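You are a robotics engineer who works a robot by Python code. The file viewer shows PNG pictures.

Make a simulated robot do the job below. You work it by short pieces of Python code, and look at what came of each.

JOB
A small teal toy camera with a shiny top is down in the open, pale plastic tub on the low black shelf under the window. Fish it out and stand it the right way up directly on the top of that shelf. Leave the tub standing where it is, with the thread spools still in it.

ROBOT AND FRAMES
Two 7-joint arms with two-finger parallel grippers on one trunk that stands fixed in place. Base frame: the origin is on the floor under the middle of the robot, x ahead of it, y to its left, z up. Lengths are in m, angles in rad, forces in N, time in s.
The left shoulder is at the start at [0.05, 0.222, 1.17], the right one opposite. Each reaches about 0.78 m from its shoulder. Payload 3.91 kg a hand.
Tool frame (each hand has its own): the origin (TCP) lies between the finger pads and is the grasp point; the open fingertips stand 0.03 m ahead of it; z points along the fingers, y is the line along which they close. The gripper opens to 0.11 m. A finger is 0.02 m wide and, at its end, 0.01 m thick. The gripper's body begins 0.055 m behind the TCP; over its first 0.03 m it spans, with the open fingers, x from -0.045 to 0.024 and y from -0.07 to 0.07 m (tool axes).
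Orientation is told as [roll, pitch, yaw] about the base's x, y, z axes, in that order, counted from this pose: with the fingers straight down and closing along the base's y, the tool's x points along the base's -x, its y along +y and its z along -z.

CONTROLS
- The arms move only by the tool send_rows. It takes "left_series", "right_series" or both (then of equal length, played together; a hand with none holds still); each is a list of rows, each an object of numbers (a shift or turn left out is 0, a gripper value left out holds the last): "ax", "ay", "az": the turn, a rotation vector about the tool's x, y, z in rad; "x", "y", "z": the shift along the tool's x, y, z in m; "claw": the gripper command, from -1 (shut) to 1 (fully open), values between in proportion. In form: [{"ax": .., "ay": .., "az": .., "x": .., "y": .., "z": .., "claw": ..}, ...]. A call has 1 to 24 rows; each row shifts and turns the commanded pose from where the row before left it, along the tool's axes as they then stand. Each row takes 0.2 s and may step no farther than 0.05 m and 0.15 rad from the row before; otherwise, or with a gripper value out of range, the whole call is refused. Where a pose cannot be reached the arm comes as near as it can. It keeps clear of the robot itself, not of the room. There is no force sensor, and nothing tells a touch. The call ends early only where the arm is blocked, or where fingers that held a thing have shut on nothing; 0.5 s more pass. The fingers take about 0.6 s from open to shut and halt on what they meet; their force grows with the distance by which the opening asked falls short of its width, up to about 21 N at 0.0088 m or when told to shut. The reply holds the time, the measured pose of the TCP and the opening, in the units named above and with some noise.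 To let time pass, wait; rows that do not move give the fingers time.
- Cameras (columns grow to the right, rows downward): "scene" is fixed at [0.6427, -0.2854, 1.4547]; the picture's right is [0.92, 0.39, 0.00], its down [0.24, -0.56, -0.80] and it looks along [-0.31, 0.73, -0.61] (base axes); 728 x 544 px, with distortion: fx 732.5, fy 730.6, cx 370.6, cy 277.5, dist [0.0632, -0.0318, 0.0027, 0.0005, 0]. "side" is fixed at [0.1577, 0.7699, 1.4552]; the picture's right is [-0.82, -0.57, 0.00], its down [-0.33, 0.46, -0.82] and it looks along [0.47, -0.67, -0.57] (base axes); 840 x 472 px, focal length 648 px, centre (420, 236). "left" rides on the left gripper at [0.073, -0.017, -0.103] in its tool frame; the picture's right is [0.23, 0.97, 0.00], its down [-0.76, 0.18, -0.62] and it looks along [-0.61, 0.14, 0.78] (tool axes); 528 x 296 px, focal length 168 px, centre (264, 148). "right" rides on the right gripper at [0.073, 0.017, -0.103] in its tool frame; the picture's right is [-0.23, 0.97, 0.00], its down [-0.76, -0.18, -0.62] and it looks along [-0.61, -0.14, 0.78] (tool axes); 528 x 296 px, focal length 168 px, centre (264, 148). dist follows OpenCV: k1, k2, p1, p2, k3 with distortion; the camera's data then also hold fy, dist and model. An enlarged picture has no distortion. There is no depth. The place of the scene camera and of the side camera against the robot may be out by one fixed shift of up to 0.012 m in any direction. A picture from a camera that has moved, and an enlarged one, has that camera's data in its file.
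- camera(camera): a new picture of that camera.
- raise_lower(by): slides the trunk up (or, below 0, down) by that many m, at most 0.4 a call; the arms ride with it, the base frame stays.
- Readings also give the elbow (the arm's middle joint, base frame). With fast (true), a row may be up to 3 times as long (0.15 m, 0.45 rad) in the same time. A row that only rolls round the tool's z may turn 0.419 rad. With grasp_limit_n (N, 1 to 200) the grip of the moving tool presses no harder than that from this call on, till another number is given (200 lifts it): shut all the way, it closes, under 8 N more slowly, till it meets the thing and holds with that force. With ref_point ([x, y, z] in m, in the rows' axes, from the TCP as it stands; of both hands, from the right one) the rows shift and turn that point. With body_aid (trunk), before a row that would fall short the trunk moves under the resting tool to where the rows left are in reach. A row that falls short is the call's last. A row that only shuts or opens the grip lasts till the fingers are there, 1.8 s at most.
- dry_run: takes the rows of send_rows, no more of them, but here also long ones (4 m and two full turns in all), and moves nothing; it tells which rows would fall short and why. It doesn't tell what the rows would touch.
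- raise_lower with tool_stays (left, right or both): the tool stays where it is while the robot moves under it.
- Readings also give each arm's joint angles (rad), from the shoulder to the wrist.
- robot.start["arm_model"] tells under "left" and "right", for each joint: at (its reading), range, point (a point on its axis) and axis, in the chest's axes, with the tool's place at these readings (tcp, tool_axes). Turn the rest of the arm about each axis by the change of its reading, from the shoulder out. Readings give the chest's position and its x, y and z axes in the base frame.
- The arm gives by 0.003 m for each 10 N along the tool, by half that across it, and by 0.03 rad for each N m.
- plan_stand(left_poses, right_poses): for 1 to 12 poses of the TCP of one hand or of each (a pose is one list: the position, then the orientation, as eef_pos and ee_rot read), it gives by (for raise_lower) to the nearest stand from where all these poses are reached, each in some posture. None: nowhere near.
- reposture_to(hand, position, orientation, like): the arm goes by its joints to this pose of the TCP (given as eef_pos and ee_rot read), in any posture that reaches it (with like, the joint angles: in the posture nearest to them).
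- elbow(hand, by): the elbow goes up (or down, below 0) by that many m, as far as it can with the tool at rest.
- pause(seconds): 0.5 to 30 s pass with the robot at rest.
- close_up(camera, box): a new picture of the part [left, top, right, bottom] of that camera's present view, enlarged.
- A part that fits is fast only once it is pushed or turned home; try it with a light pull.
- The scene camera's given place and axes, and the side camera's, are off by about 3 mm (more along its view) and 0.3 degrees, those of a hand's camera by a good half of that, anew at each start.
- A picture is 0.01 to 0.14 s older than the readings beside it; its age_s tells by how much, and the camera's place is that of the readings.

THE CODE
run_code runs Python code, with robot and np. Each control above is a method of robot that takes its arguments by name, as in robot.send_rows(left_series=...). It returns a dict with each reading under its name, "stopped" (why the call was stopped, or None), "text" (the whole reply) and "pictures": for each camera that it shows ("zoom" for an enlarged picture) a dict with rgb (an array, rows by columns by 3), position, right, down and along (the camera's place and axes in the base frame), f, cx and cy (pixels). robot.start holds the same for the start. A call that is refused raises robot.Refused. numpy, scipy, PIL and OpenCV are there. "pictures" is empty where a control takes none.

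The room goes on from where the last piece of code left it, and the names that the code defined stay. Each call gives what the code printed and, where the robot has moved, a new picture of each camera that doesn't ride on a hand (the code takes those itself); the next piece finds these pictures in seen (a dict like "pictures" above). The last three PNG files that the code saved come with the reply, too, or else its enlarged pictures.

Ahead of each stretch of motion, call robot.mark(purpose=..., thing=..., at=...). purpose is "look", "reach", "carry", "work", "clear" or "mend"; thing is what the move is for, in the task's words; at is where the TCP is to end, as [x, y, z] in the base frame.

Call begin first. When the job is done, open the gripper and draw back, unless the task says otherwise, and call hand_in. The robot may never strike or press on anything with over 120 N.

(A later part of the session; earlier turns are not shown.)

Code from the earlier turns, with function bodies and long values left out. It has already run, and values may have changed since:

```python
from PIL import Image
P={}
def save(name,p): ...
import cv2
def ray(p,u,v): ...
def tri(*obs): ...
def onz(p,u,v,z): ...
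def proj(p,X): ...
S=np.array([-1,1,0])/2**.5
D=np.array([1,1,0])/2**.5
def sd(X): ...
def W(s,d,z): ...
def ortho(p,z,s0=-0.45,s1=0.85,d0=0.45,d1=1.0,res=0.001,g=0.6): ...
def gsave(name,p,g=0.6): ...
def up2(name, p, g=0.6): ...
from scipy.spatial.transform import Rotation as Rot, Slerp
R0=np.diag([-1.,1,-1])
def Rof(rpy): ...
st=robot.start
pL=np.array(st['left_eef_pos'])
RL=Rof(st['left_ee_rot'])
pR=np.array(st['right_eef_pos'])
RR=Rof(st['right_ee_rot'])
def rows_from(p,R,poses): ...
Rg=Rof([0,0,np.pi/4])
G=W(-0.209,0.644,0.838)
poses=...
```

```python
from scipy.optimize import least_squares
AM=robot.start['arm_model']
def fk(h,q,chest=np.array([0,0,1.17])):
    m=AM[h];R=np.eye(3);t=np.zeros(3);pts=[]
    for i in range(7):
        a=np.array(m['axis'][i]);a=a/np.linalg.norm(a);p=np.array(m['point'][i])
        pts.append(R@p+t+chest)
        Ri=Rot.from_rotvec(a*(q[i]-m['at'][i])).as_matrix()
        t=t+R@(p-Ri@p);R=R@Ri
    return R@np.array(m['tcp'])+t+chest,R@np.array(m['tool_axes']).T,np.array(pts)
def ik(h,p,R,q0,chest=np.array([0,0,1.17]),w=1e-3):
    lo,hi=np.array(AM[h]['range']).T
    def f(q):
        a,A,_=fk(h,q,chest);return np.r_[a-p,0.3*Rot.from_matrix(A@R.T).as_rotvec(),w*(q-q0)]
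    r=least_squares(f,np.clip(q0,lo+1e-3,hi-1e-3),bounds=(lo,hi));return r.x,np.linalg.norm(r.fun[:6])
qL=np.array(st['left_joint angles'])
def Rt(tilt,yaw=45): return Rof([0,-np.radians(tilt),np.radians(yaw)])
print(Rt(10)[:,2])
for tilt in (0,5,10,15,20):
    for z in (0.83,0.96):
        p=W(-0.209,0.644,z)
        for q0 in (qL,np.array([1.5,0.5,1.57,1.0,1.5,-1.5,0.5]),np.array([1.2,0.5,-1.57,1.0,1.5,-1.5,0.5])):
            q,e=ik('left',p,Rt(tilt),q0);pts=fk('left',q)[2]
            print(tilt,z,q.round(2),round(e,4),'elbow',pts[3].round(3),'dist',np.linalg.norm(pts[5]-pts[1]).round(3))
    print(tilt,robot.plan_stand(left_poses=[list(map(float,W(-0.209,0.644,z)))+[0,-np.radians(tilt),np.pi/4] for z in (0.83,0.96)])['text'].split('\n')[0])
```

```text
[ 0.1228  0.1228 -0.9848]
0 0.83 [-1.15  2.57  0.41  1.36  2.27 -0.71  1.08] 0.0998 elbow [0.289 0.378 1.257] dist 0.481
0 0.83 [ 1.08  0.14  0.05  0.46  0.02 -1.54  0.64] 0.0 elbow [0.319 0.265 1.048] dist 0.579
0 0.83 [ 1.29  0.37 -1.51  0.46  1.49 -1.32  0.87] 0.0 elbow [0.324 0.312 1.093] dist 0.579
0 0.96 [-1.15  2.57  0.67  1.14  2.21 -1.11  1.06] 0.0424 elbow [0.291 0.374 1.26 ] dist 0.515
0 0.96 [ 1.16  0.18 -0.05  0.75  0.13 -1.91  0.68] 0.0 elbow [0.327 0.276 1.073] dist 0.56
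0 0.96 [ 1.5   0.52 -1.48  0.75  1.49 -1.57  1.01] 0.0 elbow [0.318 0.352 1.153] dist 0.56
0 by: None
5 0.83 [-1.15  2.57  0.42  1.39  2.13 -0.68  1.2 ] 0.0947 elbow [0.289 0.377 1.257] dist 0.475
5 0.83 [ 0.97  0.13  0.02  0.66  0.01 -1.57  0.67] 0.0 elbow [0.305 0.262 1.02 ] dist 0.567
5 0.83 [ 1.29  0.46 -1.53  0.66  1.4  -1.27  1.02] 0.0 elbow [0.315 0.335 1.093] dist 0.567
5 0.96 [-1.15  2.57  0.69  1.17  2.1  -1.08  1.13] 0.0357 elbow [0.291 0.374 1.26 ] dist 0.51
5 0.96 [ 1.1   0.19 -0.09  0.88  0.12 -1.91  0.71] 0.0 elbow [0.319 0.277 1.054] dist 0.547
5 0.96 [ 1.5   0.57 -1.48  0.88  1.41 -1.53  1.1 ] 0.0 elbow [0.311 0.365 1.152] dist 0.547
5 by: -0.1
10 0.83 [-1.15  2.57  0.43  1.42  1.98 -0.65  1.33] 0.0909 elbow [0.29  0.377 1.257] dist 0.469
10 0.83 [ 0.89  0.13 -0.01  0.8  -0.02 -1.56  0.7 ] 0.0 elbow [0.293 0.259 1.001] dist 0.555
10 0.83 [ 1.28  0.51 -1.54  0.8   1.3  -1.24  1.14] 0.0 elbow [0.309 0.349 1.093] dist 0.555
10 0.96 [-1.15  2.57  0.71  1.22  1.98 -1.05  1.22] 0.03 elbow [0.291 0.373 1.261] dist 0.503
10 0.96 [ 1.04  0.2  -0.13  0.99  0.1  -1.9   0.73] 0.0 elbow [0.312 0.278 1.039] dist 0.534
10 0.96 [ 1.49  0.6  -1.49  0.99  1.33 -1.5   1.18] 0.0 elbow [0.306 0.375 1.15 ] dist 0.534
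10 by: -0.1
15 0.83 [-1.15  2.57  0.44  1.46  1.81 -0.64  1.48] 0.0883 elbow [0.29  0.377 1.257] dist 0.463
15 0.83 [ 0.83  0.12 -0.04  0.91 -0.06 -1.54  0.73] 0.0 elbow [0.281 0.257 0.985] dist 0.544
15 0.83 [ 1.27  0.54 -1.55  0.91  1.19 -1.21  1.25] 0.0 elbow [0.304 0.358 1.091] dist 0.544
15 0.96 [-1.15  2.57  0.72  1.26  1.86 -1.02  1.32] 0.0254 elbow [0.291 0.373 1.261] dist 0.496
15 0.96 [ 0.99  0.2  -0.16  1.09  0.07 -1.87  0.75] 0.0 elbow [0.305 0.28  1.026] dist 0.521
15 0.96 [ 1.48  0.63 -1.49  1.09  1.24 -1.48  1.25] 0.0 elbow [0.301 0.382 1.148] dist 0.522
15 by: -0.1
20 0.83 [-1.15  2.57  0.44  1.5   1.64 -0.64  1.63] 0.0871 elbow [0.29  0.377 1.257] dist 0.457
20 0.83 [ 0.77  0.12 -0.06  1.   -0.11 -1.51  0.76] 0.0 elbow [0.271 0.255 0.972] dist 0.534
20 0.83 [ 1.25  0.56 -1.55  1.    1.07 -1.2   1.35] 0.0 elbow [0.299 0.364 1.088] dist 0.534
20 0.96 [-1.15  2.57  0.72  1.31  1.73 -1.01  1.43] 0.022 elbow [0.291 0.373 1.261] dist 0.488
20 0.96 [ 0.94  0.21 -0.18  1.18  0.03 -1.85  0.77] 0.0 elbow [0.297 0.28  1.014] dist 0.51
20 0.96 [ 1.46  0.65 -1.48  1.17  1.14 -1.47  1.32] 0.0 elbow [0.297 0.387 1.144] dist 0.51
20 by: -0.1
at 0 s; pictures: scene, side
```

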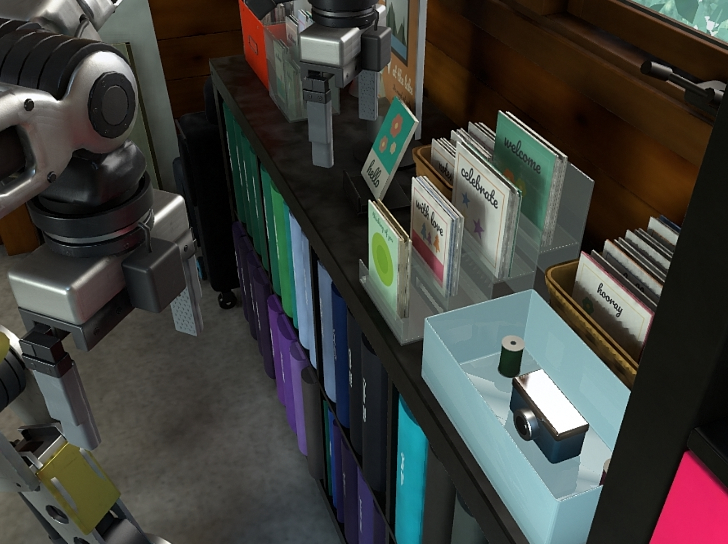

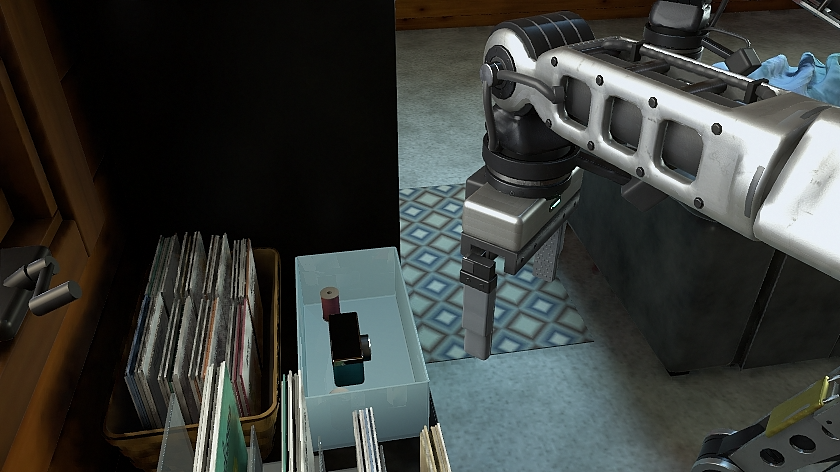

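```python
SH=np.array([0.0015,-0.0007,0.011])  # fixed cameras see things this much off
def fixd(p):
    q=dict(p);q['position']=np.array(p['position'])-SH;return q
def ons(p,u,v,s):
    o,d=ray(p,u,v);return o+d*(s-o@S)/(d@S)
def ond(p,u,v,dd):
    o,d=ray(p,u,v);return o+d*(dd-o@D)/(d@D)
z5=fixd(P['z5'])
for n,a,b in [('hello TR',(972,478),(431,137)),('hello BL',(1002,107),(332,223)),('green card TL',(388,349),(345,271)),('green card TR',(139,492),(396,336)),('love TL',(465,521),(419,232)),('rack lip L',(308,229),(330,408)),('stand FR',(699,143),(327,298)),('stand BR',(697,341),(416,282))]:
    X,e=tri((P['l2'],*a),(z5,*b));print(n,sd(X),np.round(e,4))
print('celebrate',sd(ons(z5,495,172,0.128)),'welcome',sd(ons(z5,565,120,0.128)))
print('hooray TL',sd(ond(fixd(P['scene']),582,253,0.74)),sd(ond(fixd(P['scene']),582,253,0.76)))
# cabinet's front edge
sdp=fixd(P['side']);scp=fixd(P['scene'])
for dd in (0.50,0.53,0.56):
    print('cab',sd(ond(sdp,397,100,dd)),sd(ond(scp,680,235,dd)))
for tilt,zz in ((8,1.0),(8,0.97)):
  for like in ([1.5,0.6,-1.49,0.99,1.33,-1.5,1.18],[1.3,0.5,-1.0,0.99,0.9,-1.7,1.1]):
    q1,e=ik('left',W(-0.209,0.640,zz),Rt(tilt),np.array(like));print(q1.round(2),e)
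    for t in np.linspace(0,1,11):
        p,R,pts=fk('left',qL+(q1-qL)*t);print(round(t,1),'tcp',sd(p).round(3),'z',sd(R[:,2]).round(2),'elbow',sd(pts[3]).round(3),'wrist',sd(pts[5]).round(3))
```

```text
hello TR [0.2914 0.717  0.9453] [0.002 0.002]
hello BL [0.39   0.6562 0.8185] [0.0026 0.0026]
green card TL [0.1255 0.5651 0.932 ] [0.0012 0.0012]
green card TR [0.0272 0.566  0.9323] [0.0008 0.0008]
love TL [0.1274 0.6301 0.9524] [0.0005 0.0005]
rack lip L [0.1365 0.5547 0.7911] [0.0019 0.0019]
stand FR [0.2965 0.6142 0.7938] [0.0022 0.0022]
stand BR [0.2872 0.7054 0.7959] [0.0014 0.0014]
celebrate [0.128  0.6953 0.9925] welcome [0.128  0.7545 1.0264]
hooray TL [-0.1034  0.74    0.95  ] [-0.0808  0.76    0.9297]
cab [-0.6944  0.5     0.9681] [-0.438   0.5     1.2452]
cab [-0.4764  0.53    1.0601] [-0.4117  0.53    1.2212]
cab [-0.2584  0.56    1.152 ] [-0.3855  0.56    1.1971]
[ 1.56  0.6  -1.47  0.98  1.38 -1.59  1.16] 5.573943828630831e-07
0.0 tcp [0.033 0.504 1.104] z [-0.  0. -1.] elbow [0.301 0.395 1.297] wrist [0.034 0.504 1.294]
0.1 tcp [0.051 0.54  1.091] z [-0.11 -0.02 -0.99] elbow [0.32  0.398 1.257] wrist [0.072 0.543 1.279]
0.2 tcp [0.059 0.568 1.066] z [-0.2  -0.05 -0.98] elbow [0.326 0.405 1.215] wrist [0.098 0.577 1.252]
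0.3 tcp [0.054 0.589 1.034] z [-0.27 -0.09 -0.96] elbow [0.319 0.416 1.175] wrist [0.105 0.605 1.216]
0.4 tcp [0.034 0.604 1.001] z [-0.31 -0.13 -0.94] elbow [0.299 0.431 1.141] wrist [0.092 0.628 1.18 ]
0.5 tcp [0.001 0.613 0.972] z [-0.31 -0.17 -0.94] elbow [0.268 0.447 1.117] wrist [0.06  0.644 1.15 ]
0.6 tcp [-0.041  0.618  0.952] z [-0.29 -0.19 -0.94] elbow [0.229 0.463 1.103] wrist [0.014 0.653 1.13 ]
0.7 tcp [-0.087  0.62   0.943] z [-0.24 -0.18 -0.96] elbow [0.184 0.476 1.102] wrist [-0.042  0.654  1.124]
0.8 tcp [-0.132  0.624  0.947] z [-0.16 -0.13 -0.98] elbow [0.137 0.485 1.114] wrist [-0.101  0.648  1.133]
0.9 tcp [-0.173  0.63   0.965] z [-0.08 -0.02 -1.  ] elbow [0.09  0.487 1.136] wrist [-0.158  0.634  1.154]
1.0 tcp [-0.209  0.64   1.   ] z [-0.    0.14 -0.99] elbow [0.047 0.481 1.168] wrist [-0.209  0.614  1.188]
[ 1.33  0.53 -0.95  0.98  0.98 -1.78  1.08] 4.62257482648935e-07
0.0 tcp [0.033 0.504 1.104] z [-0.  0. -1.] elbow [0.301 0.395 1.297] wrist [0.034 0.504 1.294]
0.1 tcp [0.05  0.545 1.097] z [-0.1   0.02 -0.99] elbow [0.319 0.399 1.255] wrist [0.069 0.541 1.286]
0.2 tcp [0.062 0.579 1.079] z [-0.18  0.03 -0.98] elbow [0.325 0.407 1.212] wrist [0.095 0.574 1.266]
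0.3 tcp [0.062 0.606 1.052] z [-0.23  0.02 -0.97] elbow [0.317 0.418 1.171] wrist [0.106 0.603 1.237]
0.4 tcp [0.049 0.627 1.022] z [-0.26 -0.   -0.97] elbow [0.298 0.431 1.134] wrist [0.098 0.627 1.206]
0.5 tcp [0.023 0.641 0.994] z [-0.27 -0.03 -0.96] elbow [0.267 0.445 1.105] wrist [0.073 0.646 1.177]
0.6 tcp [-0.016  0.649  0.972] z [-0.25 -0.05 -0.97] elbow [0.228 0.458 1.086] wrist [0.032 0.659 1.156]
0.7 tcp [-0.062  0.652  0.96 ] z [-0.21 -0.05 -0.98] elbow [0.182 0.47  1.078] wrist [-0.022  0.662  1.145]
0.8 tcp [-0.112  0.651  0.96 ] z [-0.15 -0.03 -0.99] elbow [0.132 0.477 1.081] wrist [-0.084  0.657  1.148]
0.9 tcp [-0.162  0.647  0.973] z [-0.08  0.03 -1.  ] elbow [0.082 0.478 1.095] wrist [-0.147  0.64   1.162]
1.0 tcp [-0.209  0.64   1.   ] z [-0.    0.14 -0.99] elbow [0.033 0.473 1.118] wrist [-0.209  0.614  1.188]
[ 1.5   0.6  -1.48  0.98  1.37 -1.53  1.16] 3.0077535250416036e-07
0.0 tcp [0.033 0.504 1.104] z [-0.  0. -1.] elbow [0.301 0.395 1.297] wrist [0.034 0.504 1.294]
0.1 tcp [0.05  0.54  1.089] z [-0.11 -0.02 -0.99] elbow [0.32  0.398 1.257] wrist [0.072 0.544 1.278]
0.2 tcp [0.059 0.568 1.062] z [-0.2  -0.05 -0.98] elbow [0.326 0.405 1.215] wrist [0.097 0.578 1.248]
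0.3 tcp [0.054 0.59  1.028] z [-0.27 -0.09 -0.96] elbow [0.319 0.416 1.175] wrist [0.105 0.606 1.211]
0.4 tcp [0.034 0.604 0.993] z [-0.3  -0.13 -0.94] elbow [0.3   0.43  1.141] wrist [0.092 0.628 1.172]
0.5 tcp [0.002 0.613 0.961] z [-0.31 -0.16 -0.94] elbow [0.269 0.446 1.115] wrist [0.061 0.644 1.139]
0.6 tcp [-0.039  0.617  0.938] z [-0.28 -0.18 -0.94] elbow [0.231 0.461 1.1  ] wrist [0.014 0.652 1.116]
0.7 tcp [-0.085  0.619  0.925] z [-0.23 -0.18 -0.96] elbow [0.186 0.474 1.097] wrist [-0.041  0.652  1.107]
0.8 tcp [-0.13   0.622  0.925] z [-0.16 -0.12 -0.98] elbow [0.139 0.483 1.105] wrist [-0.1    0.646  1.111]
0.9 tcp [-0.172  0.629  0.939] z [-0.08 -0.02 -1.  ] elbow [0.092 0.486 1.125] wrist [-0.157  0.632  1.128]
1.0 tcp [-0.209  0.64   0.97 ] z [-0.    0.14 -0.99] elbow [0.047 0.481 1.155] wrist [-0.209  0.614  1.158]
[ 1.28  0.53 -0.96  0.98  0.97 -1.73  1.08] 3.3769630014960575e-07
0.0 tcp [0.033 0.504 1.104] z [-0.  0. -1.] elbow [0.301 0.395 1.297] wrist [0.034 0.504 1.294]
0.1 tcp [0.05  0.545 1.095] z [-0.1   0.02 -0.99] elbow [0.319 0.4   1.255] wrist [0.069 0.541 1.284]
0.2 tcp [0.061 0.58  1.075] z [-0.18  0.03 -0.98] elbow [0.324 0.407 1.212] wrist [0.094 0.574 1.262]
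0.3 tcp [0.062 0.607 1.047] z [-0.23  0.02 -0.97] elbow [0.317 0.418 1.171] wrist [0.105 0.603 1.232]
0.4 tcp [0.049 0.627 1.014] z [-0.26 -0.   -0.97] elbow [0.298 0.43  1.134] wrist [0.098 0.628 1.198]
0.5 tcp [0.023 0.641 0.983] z [-0.26 -0.03 -0.96] elbow [0.269 0.443 1.104] wrist [0.073 0.646 1.167]
0.6 tcp [-0.015  0.649  0.958] z [-0.24 -0.05 -0.97] elbow [0.23  0.456 1.083] wrist [0.032 0.658 1.142]
0.7 tcp [-0.06   0.652  0.942] z [-0.2  -0.05 -0.98] elbow [0.185 0.467 1.072] wrist [-0.021  0.661  1.128]
0.8 tcp [-0.111  0.65   0.938] z [-0.15 -0.03 -0.99] elbow [0.136 0.474 1.073] wrist [-0.083  0.655  1.126]
0.9 tcp [-0.161  0.646  0.947] z [-0.07  0.03 -1.  ] elbow [0.085 0.476 1.084] wrist [-0.147  0.639  1.137]
1.0 tcp [-0.209  0.64   0.97 ] z [-0.    0.14 -0.99] elbow [0.036 0.47  1.104] wrist [-0.209  0.614  1.158]
at 0 s; pictures: none, as the robot has not moved
```

```python
def first(r): return r['text'].split('\nat ')[0]
for tilt in (5,10):
  for via in [(-0.06,0.48,0.97),(-0.10,0.52,0.98),(-0.03,0.45,0.95)]:
    poses=[(W(*via),Rt(tilt/2,20),None),(W(-0.209,0.635,0.95),Rt(tilt),None),(W(-0.209,0.644,0.835),Rt(tilt),None)]
    print(tilt,via,first(robot.dry_run(left_series=rows_from(pL,RL,poses))))
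for tgt,yaw in [((-0.209,0.62,1.08),45),((-0.18,0.58,1.07),40),((-0.15,0.55,1.06),35)]:
    q1,e=ik('left',W(*tgt),Rt(8,yaw),np.array([1.3,0.6,-1.0,0.99,1.1,-1.7,1.1]));print(tgt,q1.round(2),e)
    for t in np.linspace(0,1,11):
        p,R,pts=fk('left',qL+(q1-qL)*t);print(round(t,1),'tcp',sd(p).round(3),'z',sd(R[:,2]).round(2),'elbow',sd(pts[3]).round(3))
# size of the box on the gripper's back and of the hand camera
z8=fixd(P['z8']);z7=fixd(P['z7'])
def tooly(p,u,v,y):
    o,d=ray(p,u,v);o=RL.T@(o-pL);d=RL.T@d;return o+d*(y-o[1])/d[1]
for y in (-0.025,-0.02,-0.015): print('box',tooly(z8,485,214,y),tooly(z8,428,205,y),tooly(z8,487,112,y))
for y in (-0.01,0,0.005): print('cam',tooly(z7,566,173,y),tooly(z7,526,138,y))
print(proj(z7,pL+RL@np.array([0.073,-0.017,-0.103])),proj(z8,pL+RL@np.array([0.073,-0.017,-0.103])))
for y in (-0.04,-0.035): print('cam',tooly(z8,122,60,y),tooly(z8,174,20,y))
```

```text
5 (-0.06, 0.48, 0.97) left hand would fall short: row 2, 3 (row 2: joint 1, 2 at its end (1 is at the shoulder); short by 0.043 m and 0.087 rad; another posture of the arm reaches the last pose; with body_aid the robot looks for a place from which the rows are in reach)
5 (-0.1, 0.52, 0.98) left hand would fall short: row 2, 3 (row 2: joint 1, 2 at its end (1 is at the shoulder); short by 0.041 m and 0.105 rad; another posture of the arm reaches the last pose; with body_aid the robot looks for a place from which the rows are in reach)
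5 (-0.03, 0.45, 0.95) left hand would fall short: row 2, 3 (row 2: joint 1, 2 at its end (1 is at the shoulder); short by 0.044 m and 0.07 rad; another posture of the arm reaches the last pose; with body_aid the robot looks for a place from which the rows are in reach)
10 (-0.06, 0.48, 0.97) left hand would fall short: row 2, 3 (row 2: joint 1, 2 at its end (1 is at the shoulder); short by 0.036 m and 0.07 rad; another posture of the arm reaches the last pose; with body_aid the robot looks for a place from which the rows are in reach)
10 (-0.1, 0.52, 0.98) left hand would fall short: row 2, 3 (row 2: joint 1, 2 at its end (1 is at the shoulder); short by 0.035 m and 0.087 rad; another posture of the arm reaches the last pose; with body_aid the robot looks for a place from which the rows are in reach)
10 (-0.03, 0.45, 0.95) left hand would fall short: row 2, 3 (row 2: joint 1, 2 at its end (1 is at the shoulder); short by 0.038 m and 0.07 rad; another posture of the arm reaches the last pose; with body_aid the robot looks for a place from which the rows are in reach)
(-0.209, 0.62, 1.08) [ 1.5   0.54 -1.01  1.03  1.09 -1.92  1.14] 1.07485305087071e-06
0.0 tcp [0.033 0.504 1.104] z [-0.  0. -1.] elbow [0.301 0.395 1.297]
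0.1 tcp [0.051 0.541 1.1  ] z [-0.1   0.01 -1.  ] elbow [0.32  0.398 1.256]
0.2 tcp [0.062 0.571 1.084] z [-0.18  0.01 -0.98] elbow [0.326 0.406 1.213]
0.3 tcp [0.061 0.595 1.062] z [-0.23 -0.01 -0.97] elbow [0.318 0.417 1.173]
0.4 tcp [0.045 0.614 1.039] z [-0.27 -0.04 -0.96] elbow [0.297 0.432 1.138]
0.5 tcp [0.015 0.626 1.019] z [-0.27 -0.07 -0.96] elbow [0.265 0.448 1.113]
0.6 tcp [-0.025  0.634  1.007] z [-0.26 -0.09 -0.96] elbow [0.224 0.464 1.098]
0.7 tcp [-0.072  0.636  1.006] z [-0.22 -0.09 -0.97] elbow [0.177 0.476 1.097]
0.8 tcp [-0.121  0.634  1.017] z [-0.16 -0.06 -0.99] elbow [0.128 0.484 1.107]
0.9 tcp [-0.167  0.629  1.042] z [-0.08  0.02 -1.  ] elbow [0.078 0.485 1.13 ]
1.0 tcp [-0.209  0.62   1.08 ] z [-0.    0.14 -0.99] elbow [0.033 0.477 1.161]
(-0.18, 0.58, 1.07) [ 1.4   0.68 -0.97  1.38  1.18 -1.97  1.24] 3.429846101547051e-06
0.0 tcp [0.033 0.504 1.104] z [-0.  0. -1.] elbow [0.301 0.395 1.297]
0.1 tcp [0.05  0.531 1.097] z [-0.07  0.   -1.  ] elbow [0.319 0.397 1.26 ]
0.2 tcp [0.059 0.552 1.083] z [-0.13 -0.01 -0.99] elbow [0.326 0.404 1.221]
0.3 tcp [0.058 0.568 1.064] z [-0.17 -0.02 -0.98] elbow [0.322 0.414 1.184]
0.4 tcp [0.044 0.581 1.044] z [-0.2  -0.05 -0.98] elbow [0.306 0.426 1.151]
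0.5 tcp [0.02  0.59  1.028] z [-0.21 -0.07 -0.98] elbow [0.281 0.441 1.125]
0.6 tcp [-0.014  0.594  1.018] z [-0.2  -0.08 -0.98] elbow [0.247 0.456 1.107]
0.7 tcp [-0.054  0.596  1.017] z [-0.17 -0.07 -0.98] elbow [0.208 0.469 1.1  ]
0.8 tcp [-0.097  0.594  1.024] z [-0.12 -0.04 -0.99] elbow [0.165 0.48  1.103]
0.9 tcp [-0.14   0.588  1.042] z [-0.07  0.03 -1.  ] elbow [0.12  0.486 1.116]
1.0 tcp [-0.18  0.58  1.07] z [-0.01  0.14 -0.99] elbow [0.076 0.486 1.139]
(-0.15, 0.55, 1.06) [ 1.32  0.81 -0.95  1.62  1.26 -1.98  1.27] 4.876727696486342e-06
0.0 tcp [0.033 0.504 1.104] z [-0.  0. -1.] elbow [0.301 0.395 1.297]
0.1 tcp [0.05  0.523 1.095] z [-0.05 -0.   -1.  ] elbow [0.318 0.397 1.263]
0.2 tcp [0.058 0.538 1.081] z [-0.1  -0.01 -1.  ] elbow [0.326 0.402 1.228]
0.3 tcp [0.057 0.549 1.064] z [-0.13 -0.03 -0.99] elbow [0.324 0.41  1.194]
0.4 tcp [0.045 0.557 1.047] z [-0.15 -0.05 -0.99] elbow [0.313 0.421 1.163]
0.5 tcp [0.024 0.563 1.033] z [-0.16 -0.07 -0.98] elbow [0.293 0.435 1.136]
0.6 tcp [-0.004  0.565  1.024] z [-0.15 -0.07 -0.99] elbow [0.265 0.449 1.117]
0.7 tcp [-0.038  0.565  1.022] z [-0.13 -0.06 -0.99] elbow [0.232 0.462 1.106]
0.8 tcp [-0.075  0.563  1.027] z [-0.1  -0.02 -0.99] elbow [0.194 0.474 1.104]
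0.9 tcp [-0.113  0.558  1.039] z [-0.06  0.04 -1.  ] elbow [0.155 0.483 1.112]
1.0 tcp [-0.15  0.55  1.06] z [-0.02  0.14 -0.99] elbow [0.114 0.488 1.127]
box [-0.0464 -0.025  -0.0648] [-0.0264 -0.025  -0.0648] [-0.0468 -0.025  -0.098 ]
box [-0.0444 -0.02   -0.0627] [-0.0242 -0.02   -0.0627] [-0.0448 -0.02   -0.0961]
box [-0.0423 -0.015  -0.0605] [-0.022  -0.015  -0.0605] [-0.0428 -0.015  -0.0942]
cam [ 0.0864 -0.01   -0.0984] [ 0.0695 -0.01   -0.1076]
cam [ 0.0886  0.     -0.1045] [ 0.0722  0.     -0.1134]
cam [ 0.0898  0.005  -0.1075] [ 0.0735  0.005  -0.1163]
[[539.6774 143.5804]] [[161.0992  41.4003]]
cam [ 0.0747 -0.04   -0.1035] [ 0.0543 -0.04   -0.1186]
cam [ 0.0777 -0.035  -0.1016] [ 0.0572 -0.035  -0.1169]
at 0 s; pictures: scene, side
```

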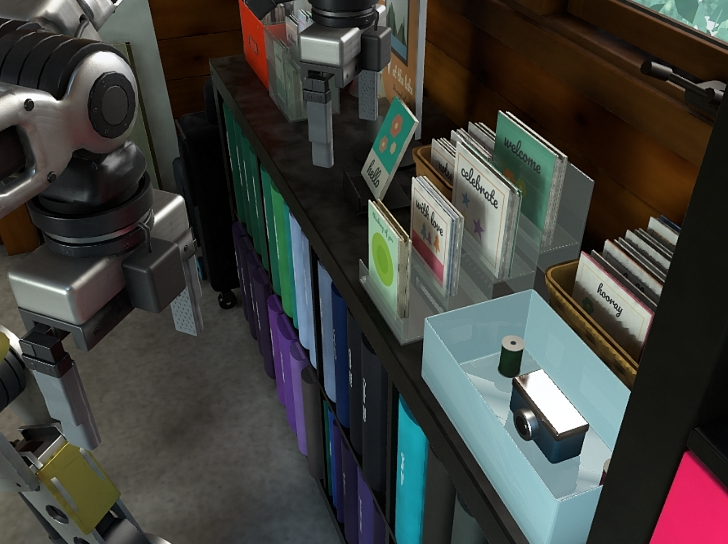

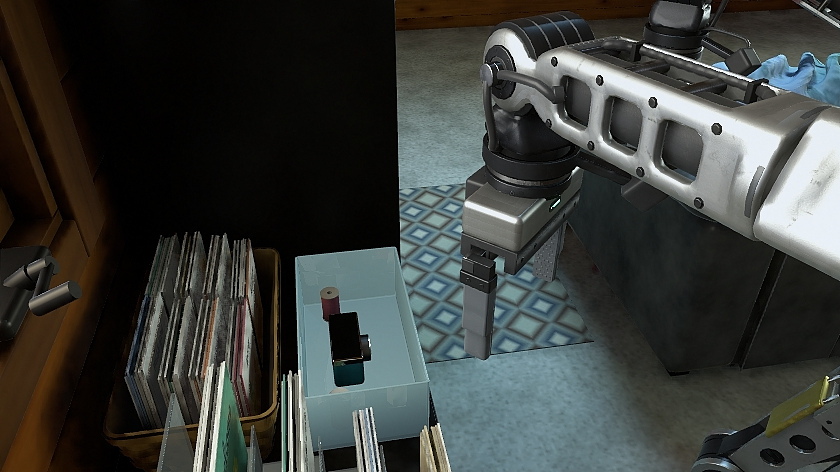

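```python
tg=W(-0.175,0.57,1.07)
q1,e=ik('left',tg,Rt(8,42),np.array([1.55,0.78,-1.2,1.45,1.3,-1.8,1.3]));print(q1.round(2),e)
lowest=[]
for t in np.linspace(0,1,21):
    p,R,pts=fk('left',qL+(q1-qL)*t)
    tips=np.array([sd(p+R@np.array([0,y,0.03])) for y in (-0.065,0.065)])
    lowest.append([tips[:,2].min(),tips[:,1].max()])
lowest=np.array(lowest);print(lowest[:,0].min(),lowest[:,1].max())
assert lowest[:,0].min()>0.965 and lowest[:,1].max()<0.64
robot.mark(purpose='reach',thing='teal toy camera',at=[float(v) for v in tg])
try:
    r=robot.reposture_to(hand='left',position=[float(v) for v in tg],orientation=[0,-float(np.radians(8)),float(np.radians(42))],like=[float(v) for v in q1])
    print(r['text'])
except robot.Refused as ex: print('refused',ex)
```

```text
[ 1.53  0.76 -1.21  1.44  1.35 -1.87  1.35] 3.9196185744964335e-07
0.9723268524115511 0.5814470588364697
clock: 3.4
left_eef_pos: [0.5277, 0.2797, 1.0692]
left_ee_rot: [0.005, -0.143, 0.73]
left_grip_width: 0.1101
left_joint angles: [1.534, 0.757, -1.216, 1.435, 1.351, -1.869, 1.349]
left_elbow: [0.2783, 0.4122, 1.1713]
right_eef_pos: [0.343, -0.0001, 1.0913]
right_ee_rot: [0.001, 0.0, 0.003]
right_grip_width: 0.1101
right_joint angles: [1.936, 0.288, -1.569, 1.855, -1.208, 1.573, -1.574]
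right_elbow: [0.3186, -0.2873, 1.2703]
trunk travel left (down, up): [-0.412, 0.07]
chest position: [0.0, 0.0001, 1.1687]
chest axes: [[1.0, 0.0, 0.0], [0.0, 1.0, -0.0001], [0.0, 0.0001, 1.0]]
at 3 s; pictures: scene, side
```

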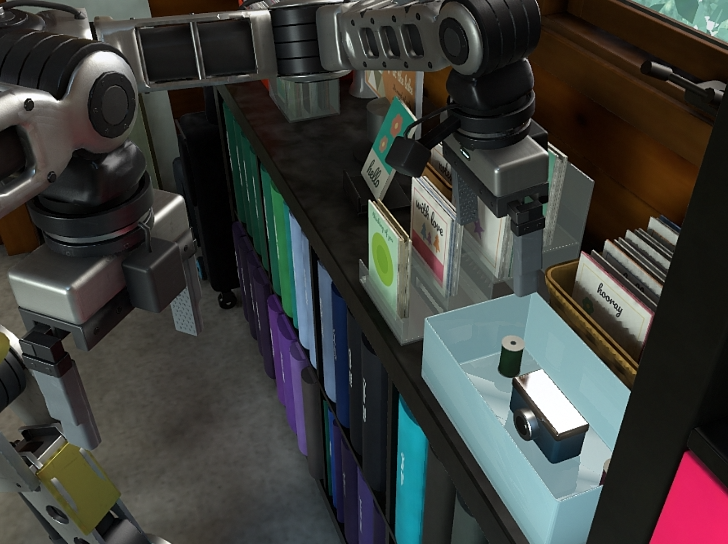

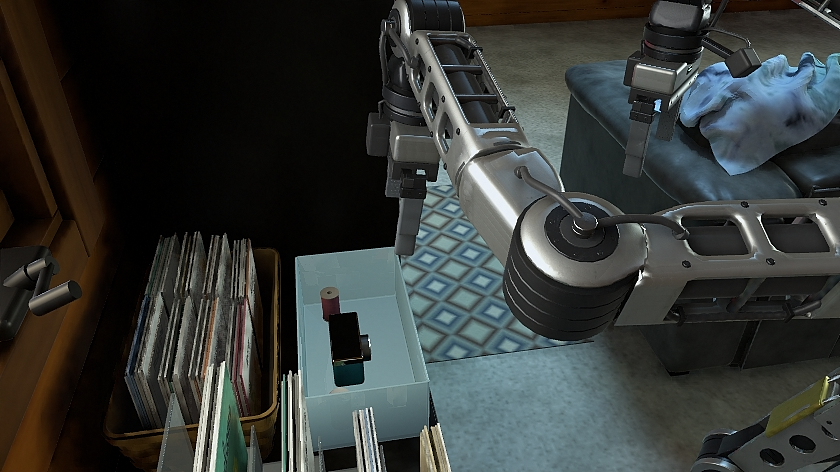

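```python
cur_p=tg.copy();cur_R=Rt(8,42)
a=robot.camera(camera='left')['pictures']['left']
c=proj(a,W(-0.209,0.644,0.846))[0];print(c)
up2('l3',robot.close_up(camera='left',box=[int(c[0]-80),int(c[1]-50),int(c[0]+80),int(c[1]+40)])['pictures']['zoom'])
for tilt in (6,8,10):
    poses=[(W(-0.209,0.632,0.93),Rt(tilt),None),(W(-0.209,0.644,0.835),Rt(tilt),None),(W(-0.209,0.63,0.96),Rt(tilt),None),(W(-0.1,0.56,1.03),Rt(tilt),None),(W(0.22,0.56,1.03),Rt(tilt),None),(W(0.22,0.60,0.83),Rt(tilt),None)]
    print(tilt,first(robot.dry_run(left_series=rows_from(cur_p,cur_R,poses))))
```

```text
[243.7048  85.6228]
l3 (592, 1056, 3) 1105.2 666.2 743.2
6 every row is in reach
8 every row is in reach
10 every row is in reach
at 3 s; pictures: scene, side, l3.png
```

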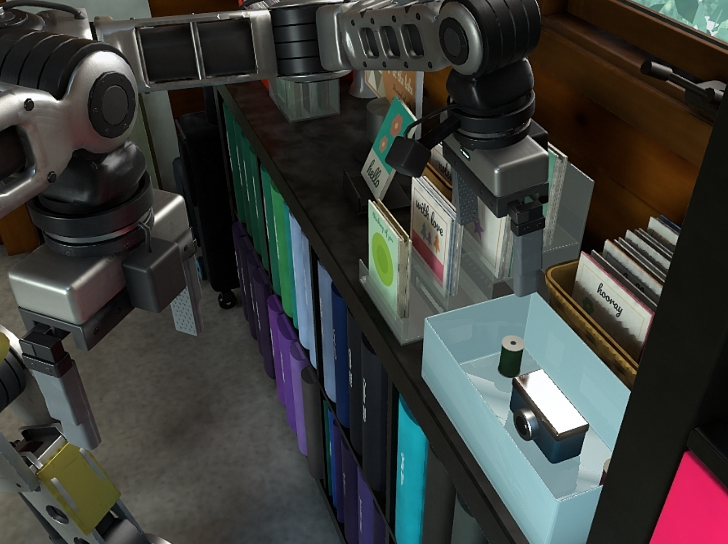

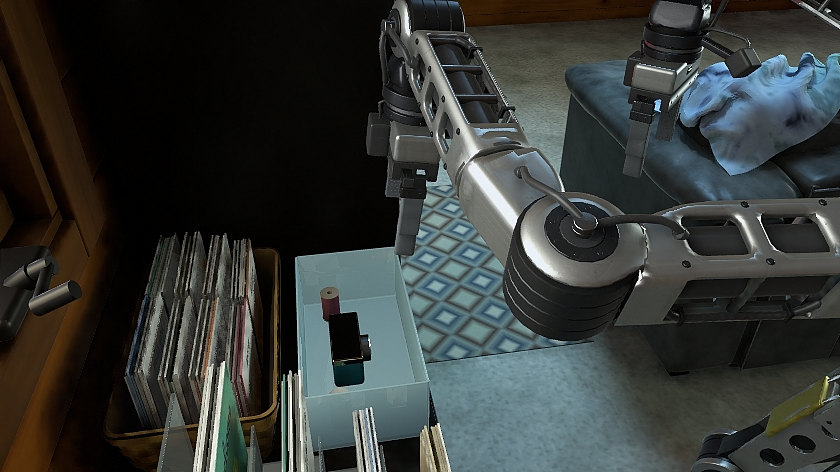

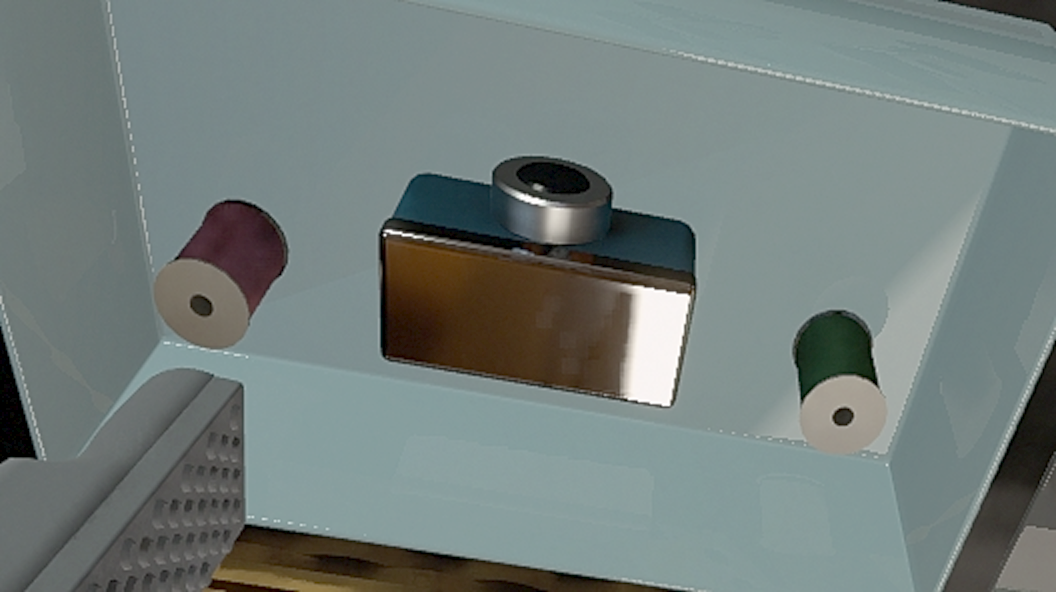

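```python
l3=P['l3']
for n,a in [('FR',(380,231)),('FL',(696,291)),('BL',(675,409)),('BR',(381,359))]: print(n,sd(onz(l3,*a,0.8455)))
X,e=tri((l3,843,416),(P['l1'],677,386),(P['r1'],626,316));print('green',sd(X),e)
X,e=tri((l3,843,416),(P['l1'],677,386));print('green',sd(X),e)
X,e=tri((l3,692,294),(P['l1'],500,394));print('FL',sd(X),e)
X,e=tri((l3,673,406),(P['l1'],563,461));print('BL',sd(X),e)
print('red',sd(onz(l3,201,305,0.842)),sd(onz(l3,249,315,0.842)),'green edge',sd(onz(l3,800,410,0.842)))
# finger outer profile
z=robot.close_up(camera='scene',box=[420,130,620,310])['pictures']['zoom'];P['z9']=z
z9=fixd(z);pp=np.array(r['left_eef_pos']);RR_=Rof(r['left_ee_rot'])
im=(255*(z['rgb']/255.)**0.6).astype(np.uint8).copy()
for y,col in ((-0.055,(255,0,0)),(-0.065,(0,255,0)),(-0.075,(0,128,255))):
    for zz in (0.03,0.015,0,-0.015,-0.03,-0.055):
        u=proj(z9,pp+RR_@np.array([0.01,y,zz]))[0];cv2.circle(im,(int(u[0]),int(u[1])),2,col,-1)
Image.fromarray(im).save('z9.png')
```

```text
FR [-0.2541  0.6223  0.8455]
FL [-0.1632  0.6225  0.8455]
BL [-0.1624  0.6609  0.8455]
BR [-0.2543  0.6615  0.8455]
green [-0.1086  0.6571  0.8419] [0.001714276024653704, 0.0013230279381634975, 0.0019139770597500232]
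green [-0.1082  0.6576  0.8395] [0.0009765727258458931, 0.000976572725845828]
FL [-0.1641  0.6245  0.8439] [0.0001664386331937823, 0.00016643863319396697]
BL [-0.1632  0.6609  0.8457] [0.0008274731730425552, 0.0008274731730425368]
red [-0.3085  0.6561  0.842 ] [-0.2944  0.6566  0.842 ] green edge [-0.123   0.6557  0.842 ]
at 3 s; pictures: z9.png
```

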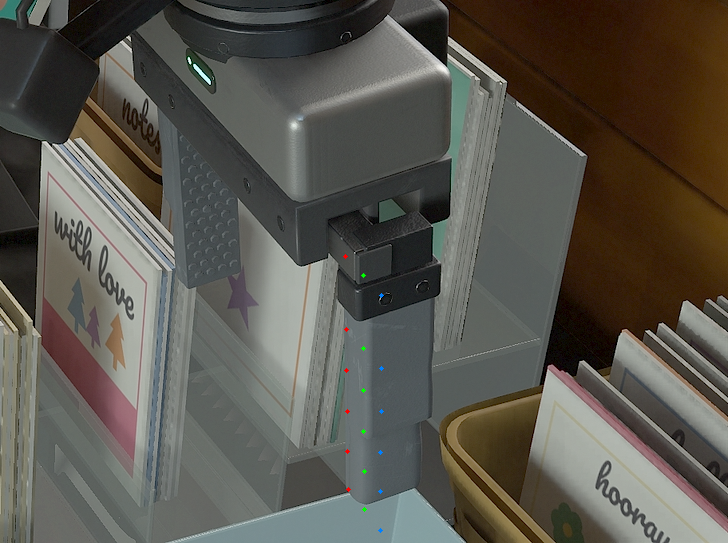

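```python
from scipy.interpolate import BSpline
def curve(ctrl,n,ease=True):
    ctrl=np.array(ctrl);k=min(2,len(ctrl)-1);m=len(ctrl)
    kn=np.r_[[0]*k,np.linspace(0,1,m-k+1),[1]*k]
    pts=BSpline(kn,ctrl,k)(np.linspace(0,1,600))
    L=np.r_[0,np.cumsum(np.linalg.norm(np.diff(pts,axis=0),axis=1))]
    v=np.minimum(1,np.minimum(np.arange(n)+0.8,n-np.arange(n)-0.4)/min(3,n/2)) if ease else np.ones(n)
    f=np.cumsum(v)/v.sum()
    return np.stack([np.interp(f*L[-1],L,pts[:,i]) for i in range(3)],1),f
def plan(ctrl,R1,n,claw=None):
    pts,f=curve([cur_p]+list(ctrl),n)
    sl=Slerp([0,1],Rot.from_matrix([cur_R,R1]))
    return [(p,sl(min(1,t)).as_matrix(),claw) for p,t in zip(pts,f)]
def run(poses,**kw):
    global cur_p,cur_R,r
    r=robot.send_rows(left_series=rows_from(cur_p,cur_R,poses),**kw)
    cur_p,cur_R=np.array(poses[-1][0]),poses[-1][1]
    print('stopped',r['stopped'],'tcp',sd(r['left_eef_pos']),'want',sd(cur_p),'rot',np.degrees(r['left_ee_rot']),'w',r['left_grip_width'],'elbow',sd(r['left_elbow']),'q',r['left_joint angles'],'chest',r['chest position'])
    return r
pre=W(-0.2085,0.638,0.895)
robot.mark(purpose='reach',thing='teal toy camera',at=[float(v) for v in pre])
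run(plan([W(-0.2085,0.630,0.98),pre],Rt(8),8))
up2('l4',robot.close_up(camera='left',box=[110,30,410,200])['pictures']['zoom'])
```

```text
stopped None tcp [-0.2103  0.6382  0.8952] want [-0.2085  0.638   0.895 ] rot [ 0.2865 -7.7922 44.6907] w 0.1101 elbow [0.0407 0.4753 1.1018] q [1.3, 0.555, -1.316, 0.922, 1.196, -1.464, 1.134] chest [0.0, 0.0, 1.169]
l4 (592, 1056, 3) 585.0 542.0 411.0
at 5 s; pictures: scene, side, l4.png
```

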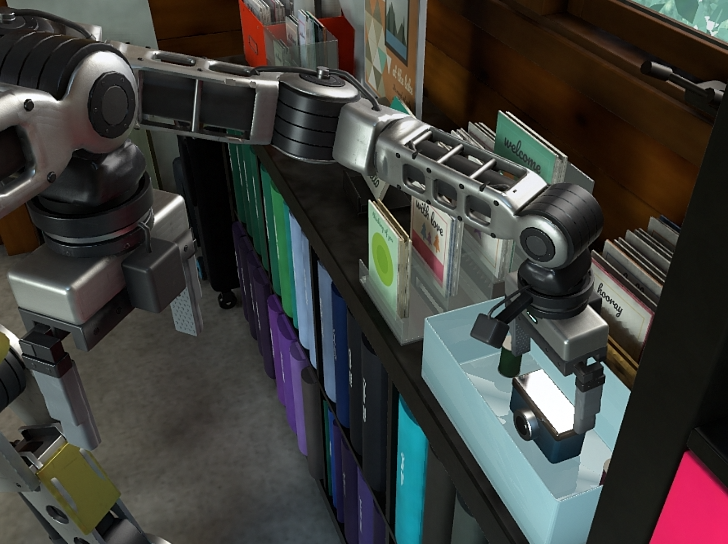

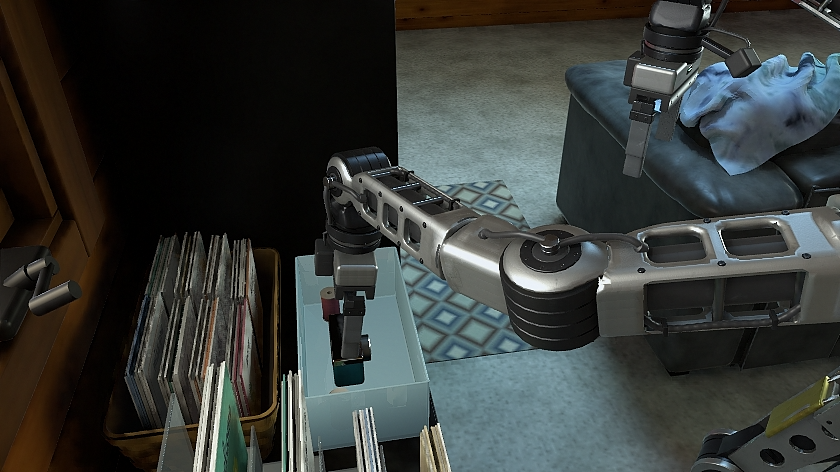

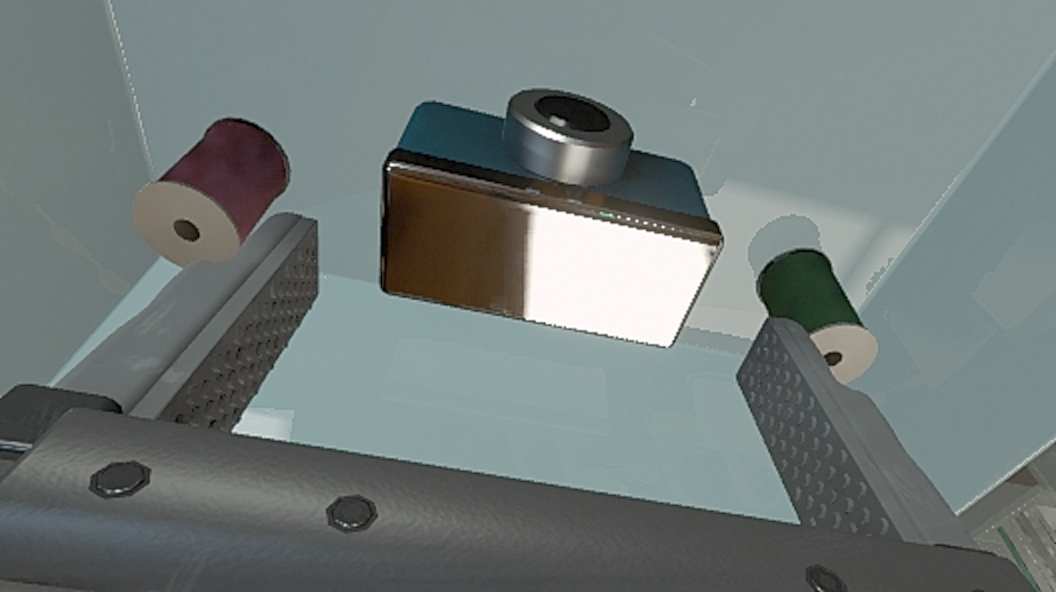

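```python
l4=P['l4']
for n,a,b in [('FR',(384,162),(380,231)),('FL',(724,243),(696,291)),('BL',(672,349),(675,409)),('BR',(380,292),(381,359))]:
    X,e=tri((l4,*a),(l3,*b));print(n,sd(onz(l4,*a,0.8445)),sd(X),np.round(e,4))
pp=np.array(r['left_eef_pos']);RR_=Rof(r['left_ee_rot'])
for y in (-0.055,0.055):
    print([proj(l4,pp+RR_@np.array([x,y,0.03]))[0] for x in (0.01,-0.01)])
print(sd(onz(l4,318,258,0.8655)),sd(onz(l4,753,347,0.8655)))
```

```text
FR [-0.255   0.6219  0.8445] [-0.2594  0.6332  0.8212] [0.0002 0.0002]
FL [-0.164   0.6227  0.8445] [-0.163   0.6239  0.8422] [0.0001 0.0001]
BL [-0.1635  0.6611  0.8445] [-0.1622  0.6632  0.8416] [0.0001 0.0001]
BR [-0.2549  0.6615  0.8445] [-0.2553  0.6638  0.8414] [0.0002 0.0002]
[array([321.2948, 229.2743]), array([321.3157, 303.5183])]
[array([752.9467, 323.286 ]), array([721.2553, 383.6277])]
[-0.2657  0.6391  0.8655] [-0.152   0.6392  0.8655]
at 5 s; pictures: none, as the robot has not moved
```

```python
G=W(-0.2085,0.6425,0.836)
robot.mark(purpose='reach',thing='teal toy camera',at=[float(v) for v in G])
poses=plan([G],Rt(8),5)
poses+=[(G,Rt(8),None),(G,Rt(8),-1)]
run(poses,grasp_limit_n=16)
rg=r
up2('l5',robot.close_up(camera='left',box=[110,30,410,200])['pictures']['zoom'])
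gsave('z10',robot.close_up(camera='scene',box=[400,260,680,540])['pictures']['zoom'],0.8)
```

```text
stopped None tcp [-0.2082  0.6424  0.8357] want [-0.2085  0.6425  0.836 ] rot [ 0.1146 -8.3079 45.0918] w 0.0918 elbow [0.0308 0.459  1.0761] q [1.206, 0.492, -1.314, 0.787, 1.157, -1.333, 1.091] chest [0.0, 0.0, 1.169]
l5 (592, 1056, 3) 585.0 542.0 411.0
z10 (543, 728, 3) 1429.3 36.8 34.5
at 8 s; pictures: scene, side, l5.png, z10.png
```

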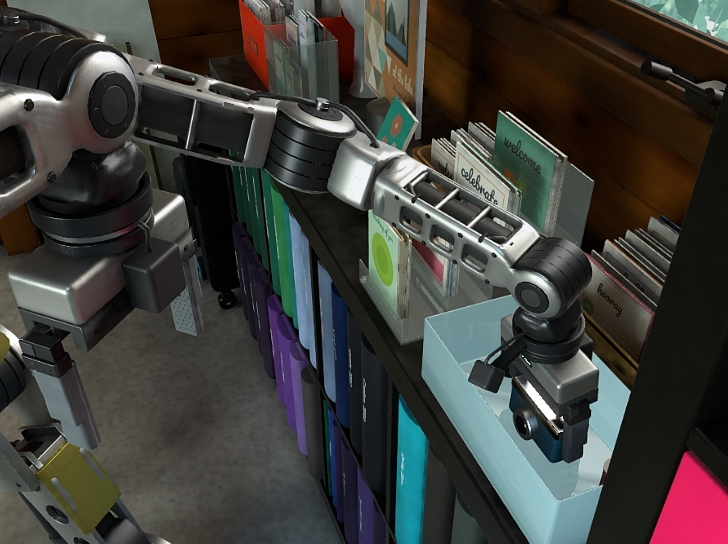

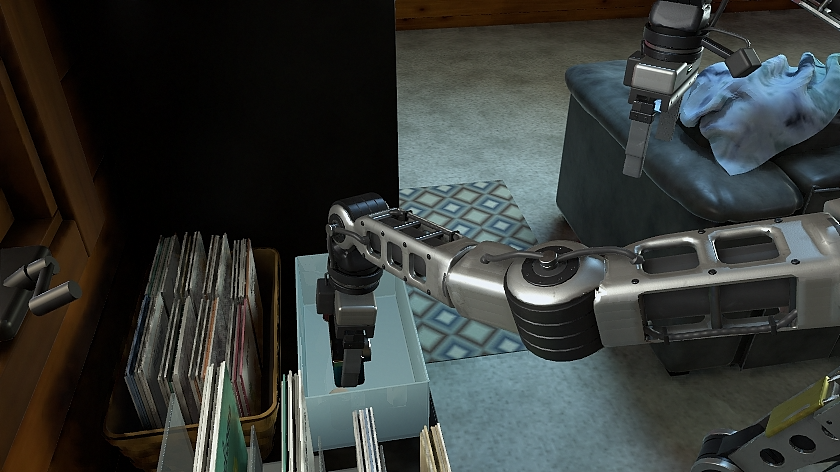

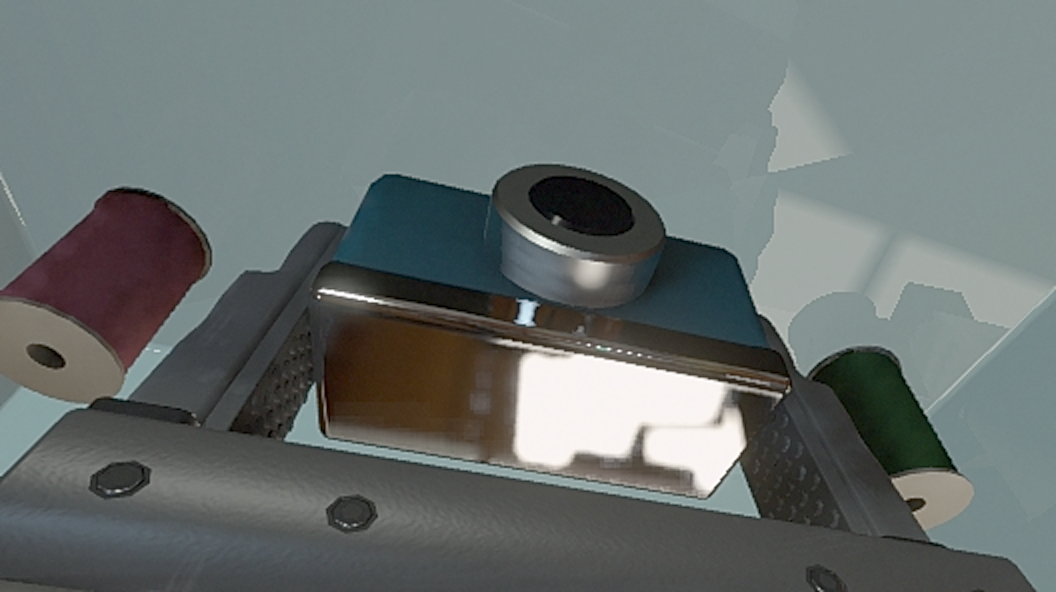

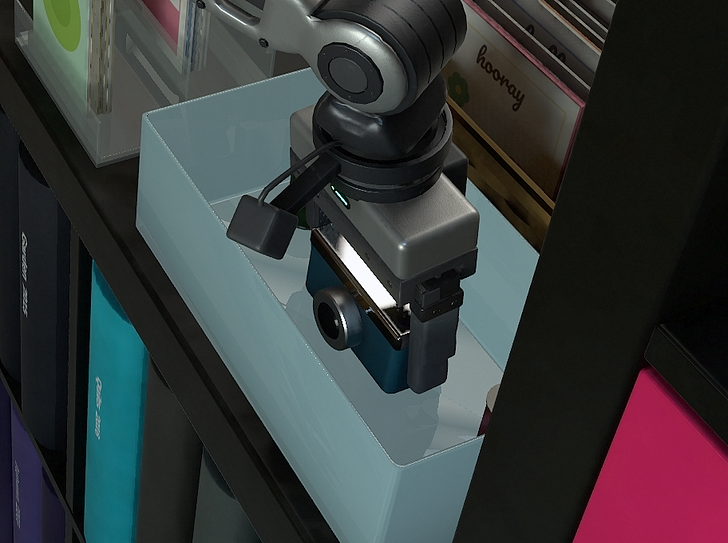

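```python
a=robot.close_up(camera='scene',box=[390,300,510,390])['pictures']['zoom'];gsave('z11',a,0.7)
place=W(0.219,0.598,0.8325)
above=W(0.219,0.594,0.90)
ctrl=[W(-0.2085,0.638,0.93),W(-0.2085,0.60,1.025),W(0.0,0.545,1.03),W(0.222,0.57,1.03),W(0.219,0.591,0.96),above]
poses=plan(ctrl,Rt(8),22)
for p,_,_ in poses: print(sd(p).round(3))
rows=rows_from(cur_p,cur_R,poses+[(place,Rt(8),None)])
print(max(np.linalg.norm([x['x'],x['y'],x['z']]) for x in rows[:-1]))
print(first(robot.dry_run(left_series=rows)))
def depth_below(p,top,bot,ztop):
    T=onz(p,*top,ztop);o,d=ray(p,*bot);t=((T-o)[:2]@d[:2])/(d[:2]@d[:2]);B=o+t*d;return ztop-B[2],np.linalg.norm((B-T)[:2])
print('outer FL',depth_below(P['z1'],(143,115),(136,224),0.897))
print('inner BL',depth_below(P['z1'],(351,59),(334,177),0.897))
print('inner FR',depth_below(P['z2'],(469,36),(470,127),0.897))
print('inner BR',depth_below(P['z2'],(277,54),(290,147),0.897))
print('toy',depth_below(P['z3'],(401,386),(378,512),0.8572),depth_below(P['z4'],(391,314),(399,414),0.8572))
```

```text
z11 (543, 728, 3) 4416.3 -113.5 -135.3
[-0.209  0.642  0.846]
[-0.208  0.64   0.868]
[-0.208  0.637  0.902]
[-0.209  0.63   0.939]
[-0.208  0.62   0.975]
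[-0.196  0.605  1.005]
[-0.166  0.591  1.02 ]
[-0.131  0.58   1.026]
[-0.095  0.57   1.028]
[-0.059  0.562  1.028]
[-0.022  0.557  1.029]
[0.015 0.554 1.03 ]
[0.052 0.554 1.03 ]
[0.089 0.555 1.03 ]
[0.126 0.559 1.03 ]
[0.162 0.564 1.027]
[0.198 0.57  1.02 ]
[0.221 0.58  0.995]
[0.219 0.588 0.959]
[0.219 0.592 0.927]
[0.219 0.594 0.907]
[0.219 0.594 0.9  ]
0.03708077724798571
every row is in reach
outer FL (np.float64(0.09140421902717133), np.float64(0.0003488068671814282))
inner BL (np.float64(0.10056382812470765), np.float64(0.0019676524443012705))
inner FR (np.float64(0.08846307032346712), np.float64(0.0011490421404715058))
inner BR (np.float64(0.08980691154570264), np.float64(0.0004582912672132975))
toy (np.float64(0.044780425989274675), np.float64(0.0013850470932595936)) (np.float64(0.046650690283152274), np.float64(0.0002793629550828419))
at 8 s; pictures: scene, side, z11.png
```

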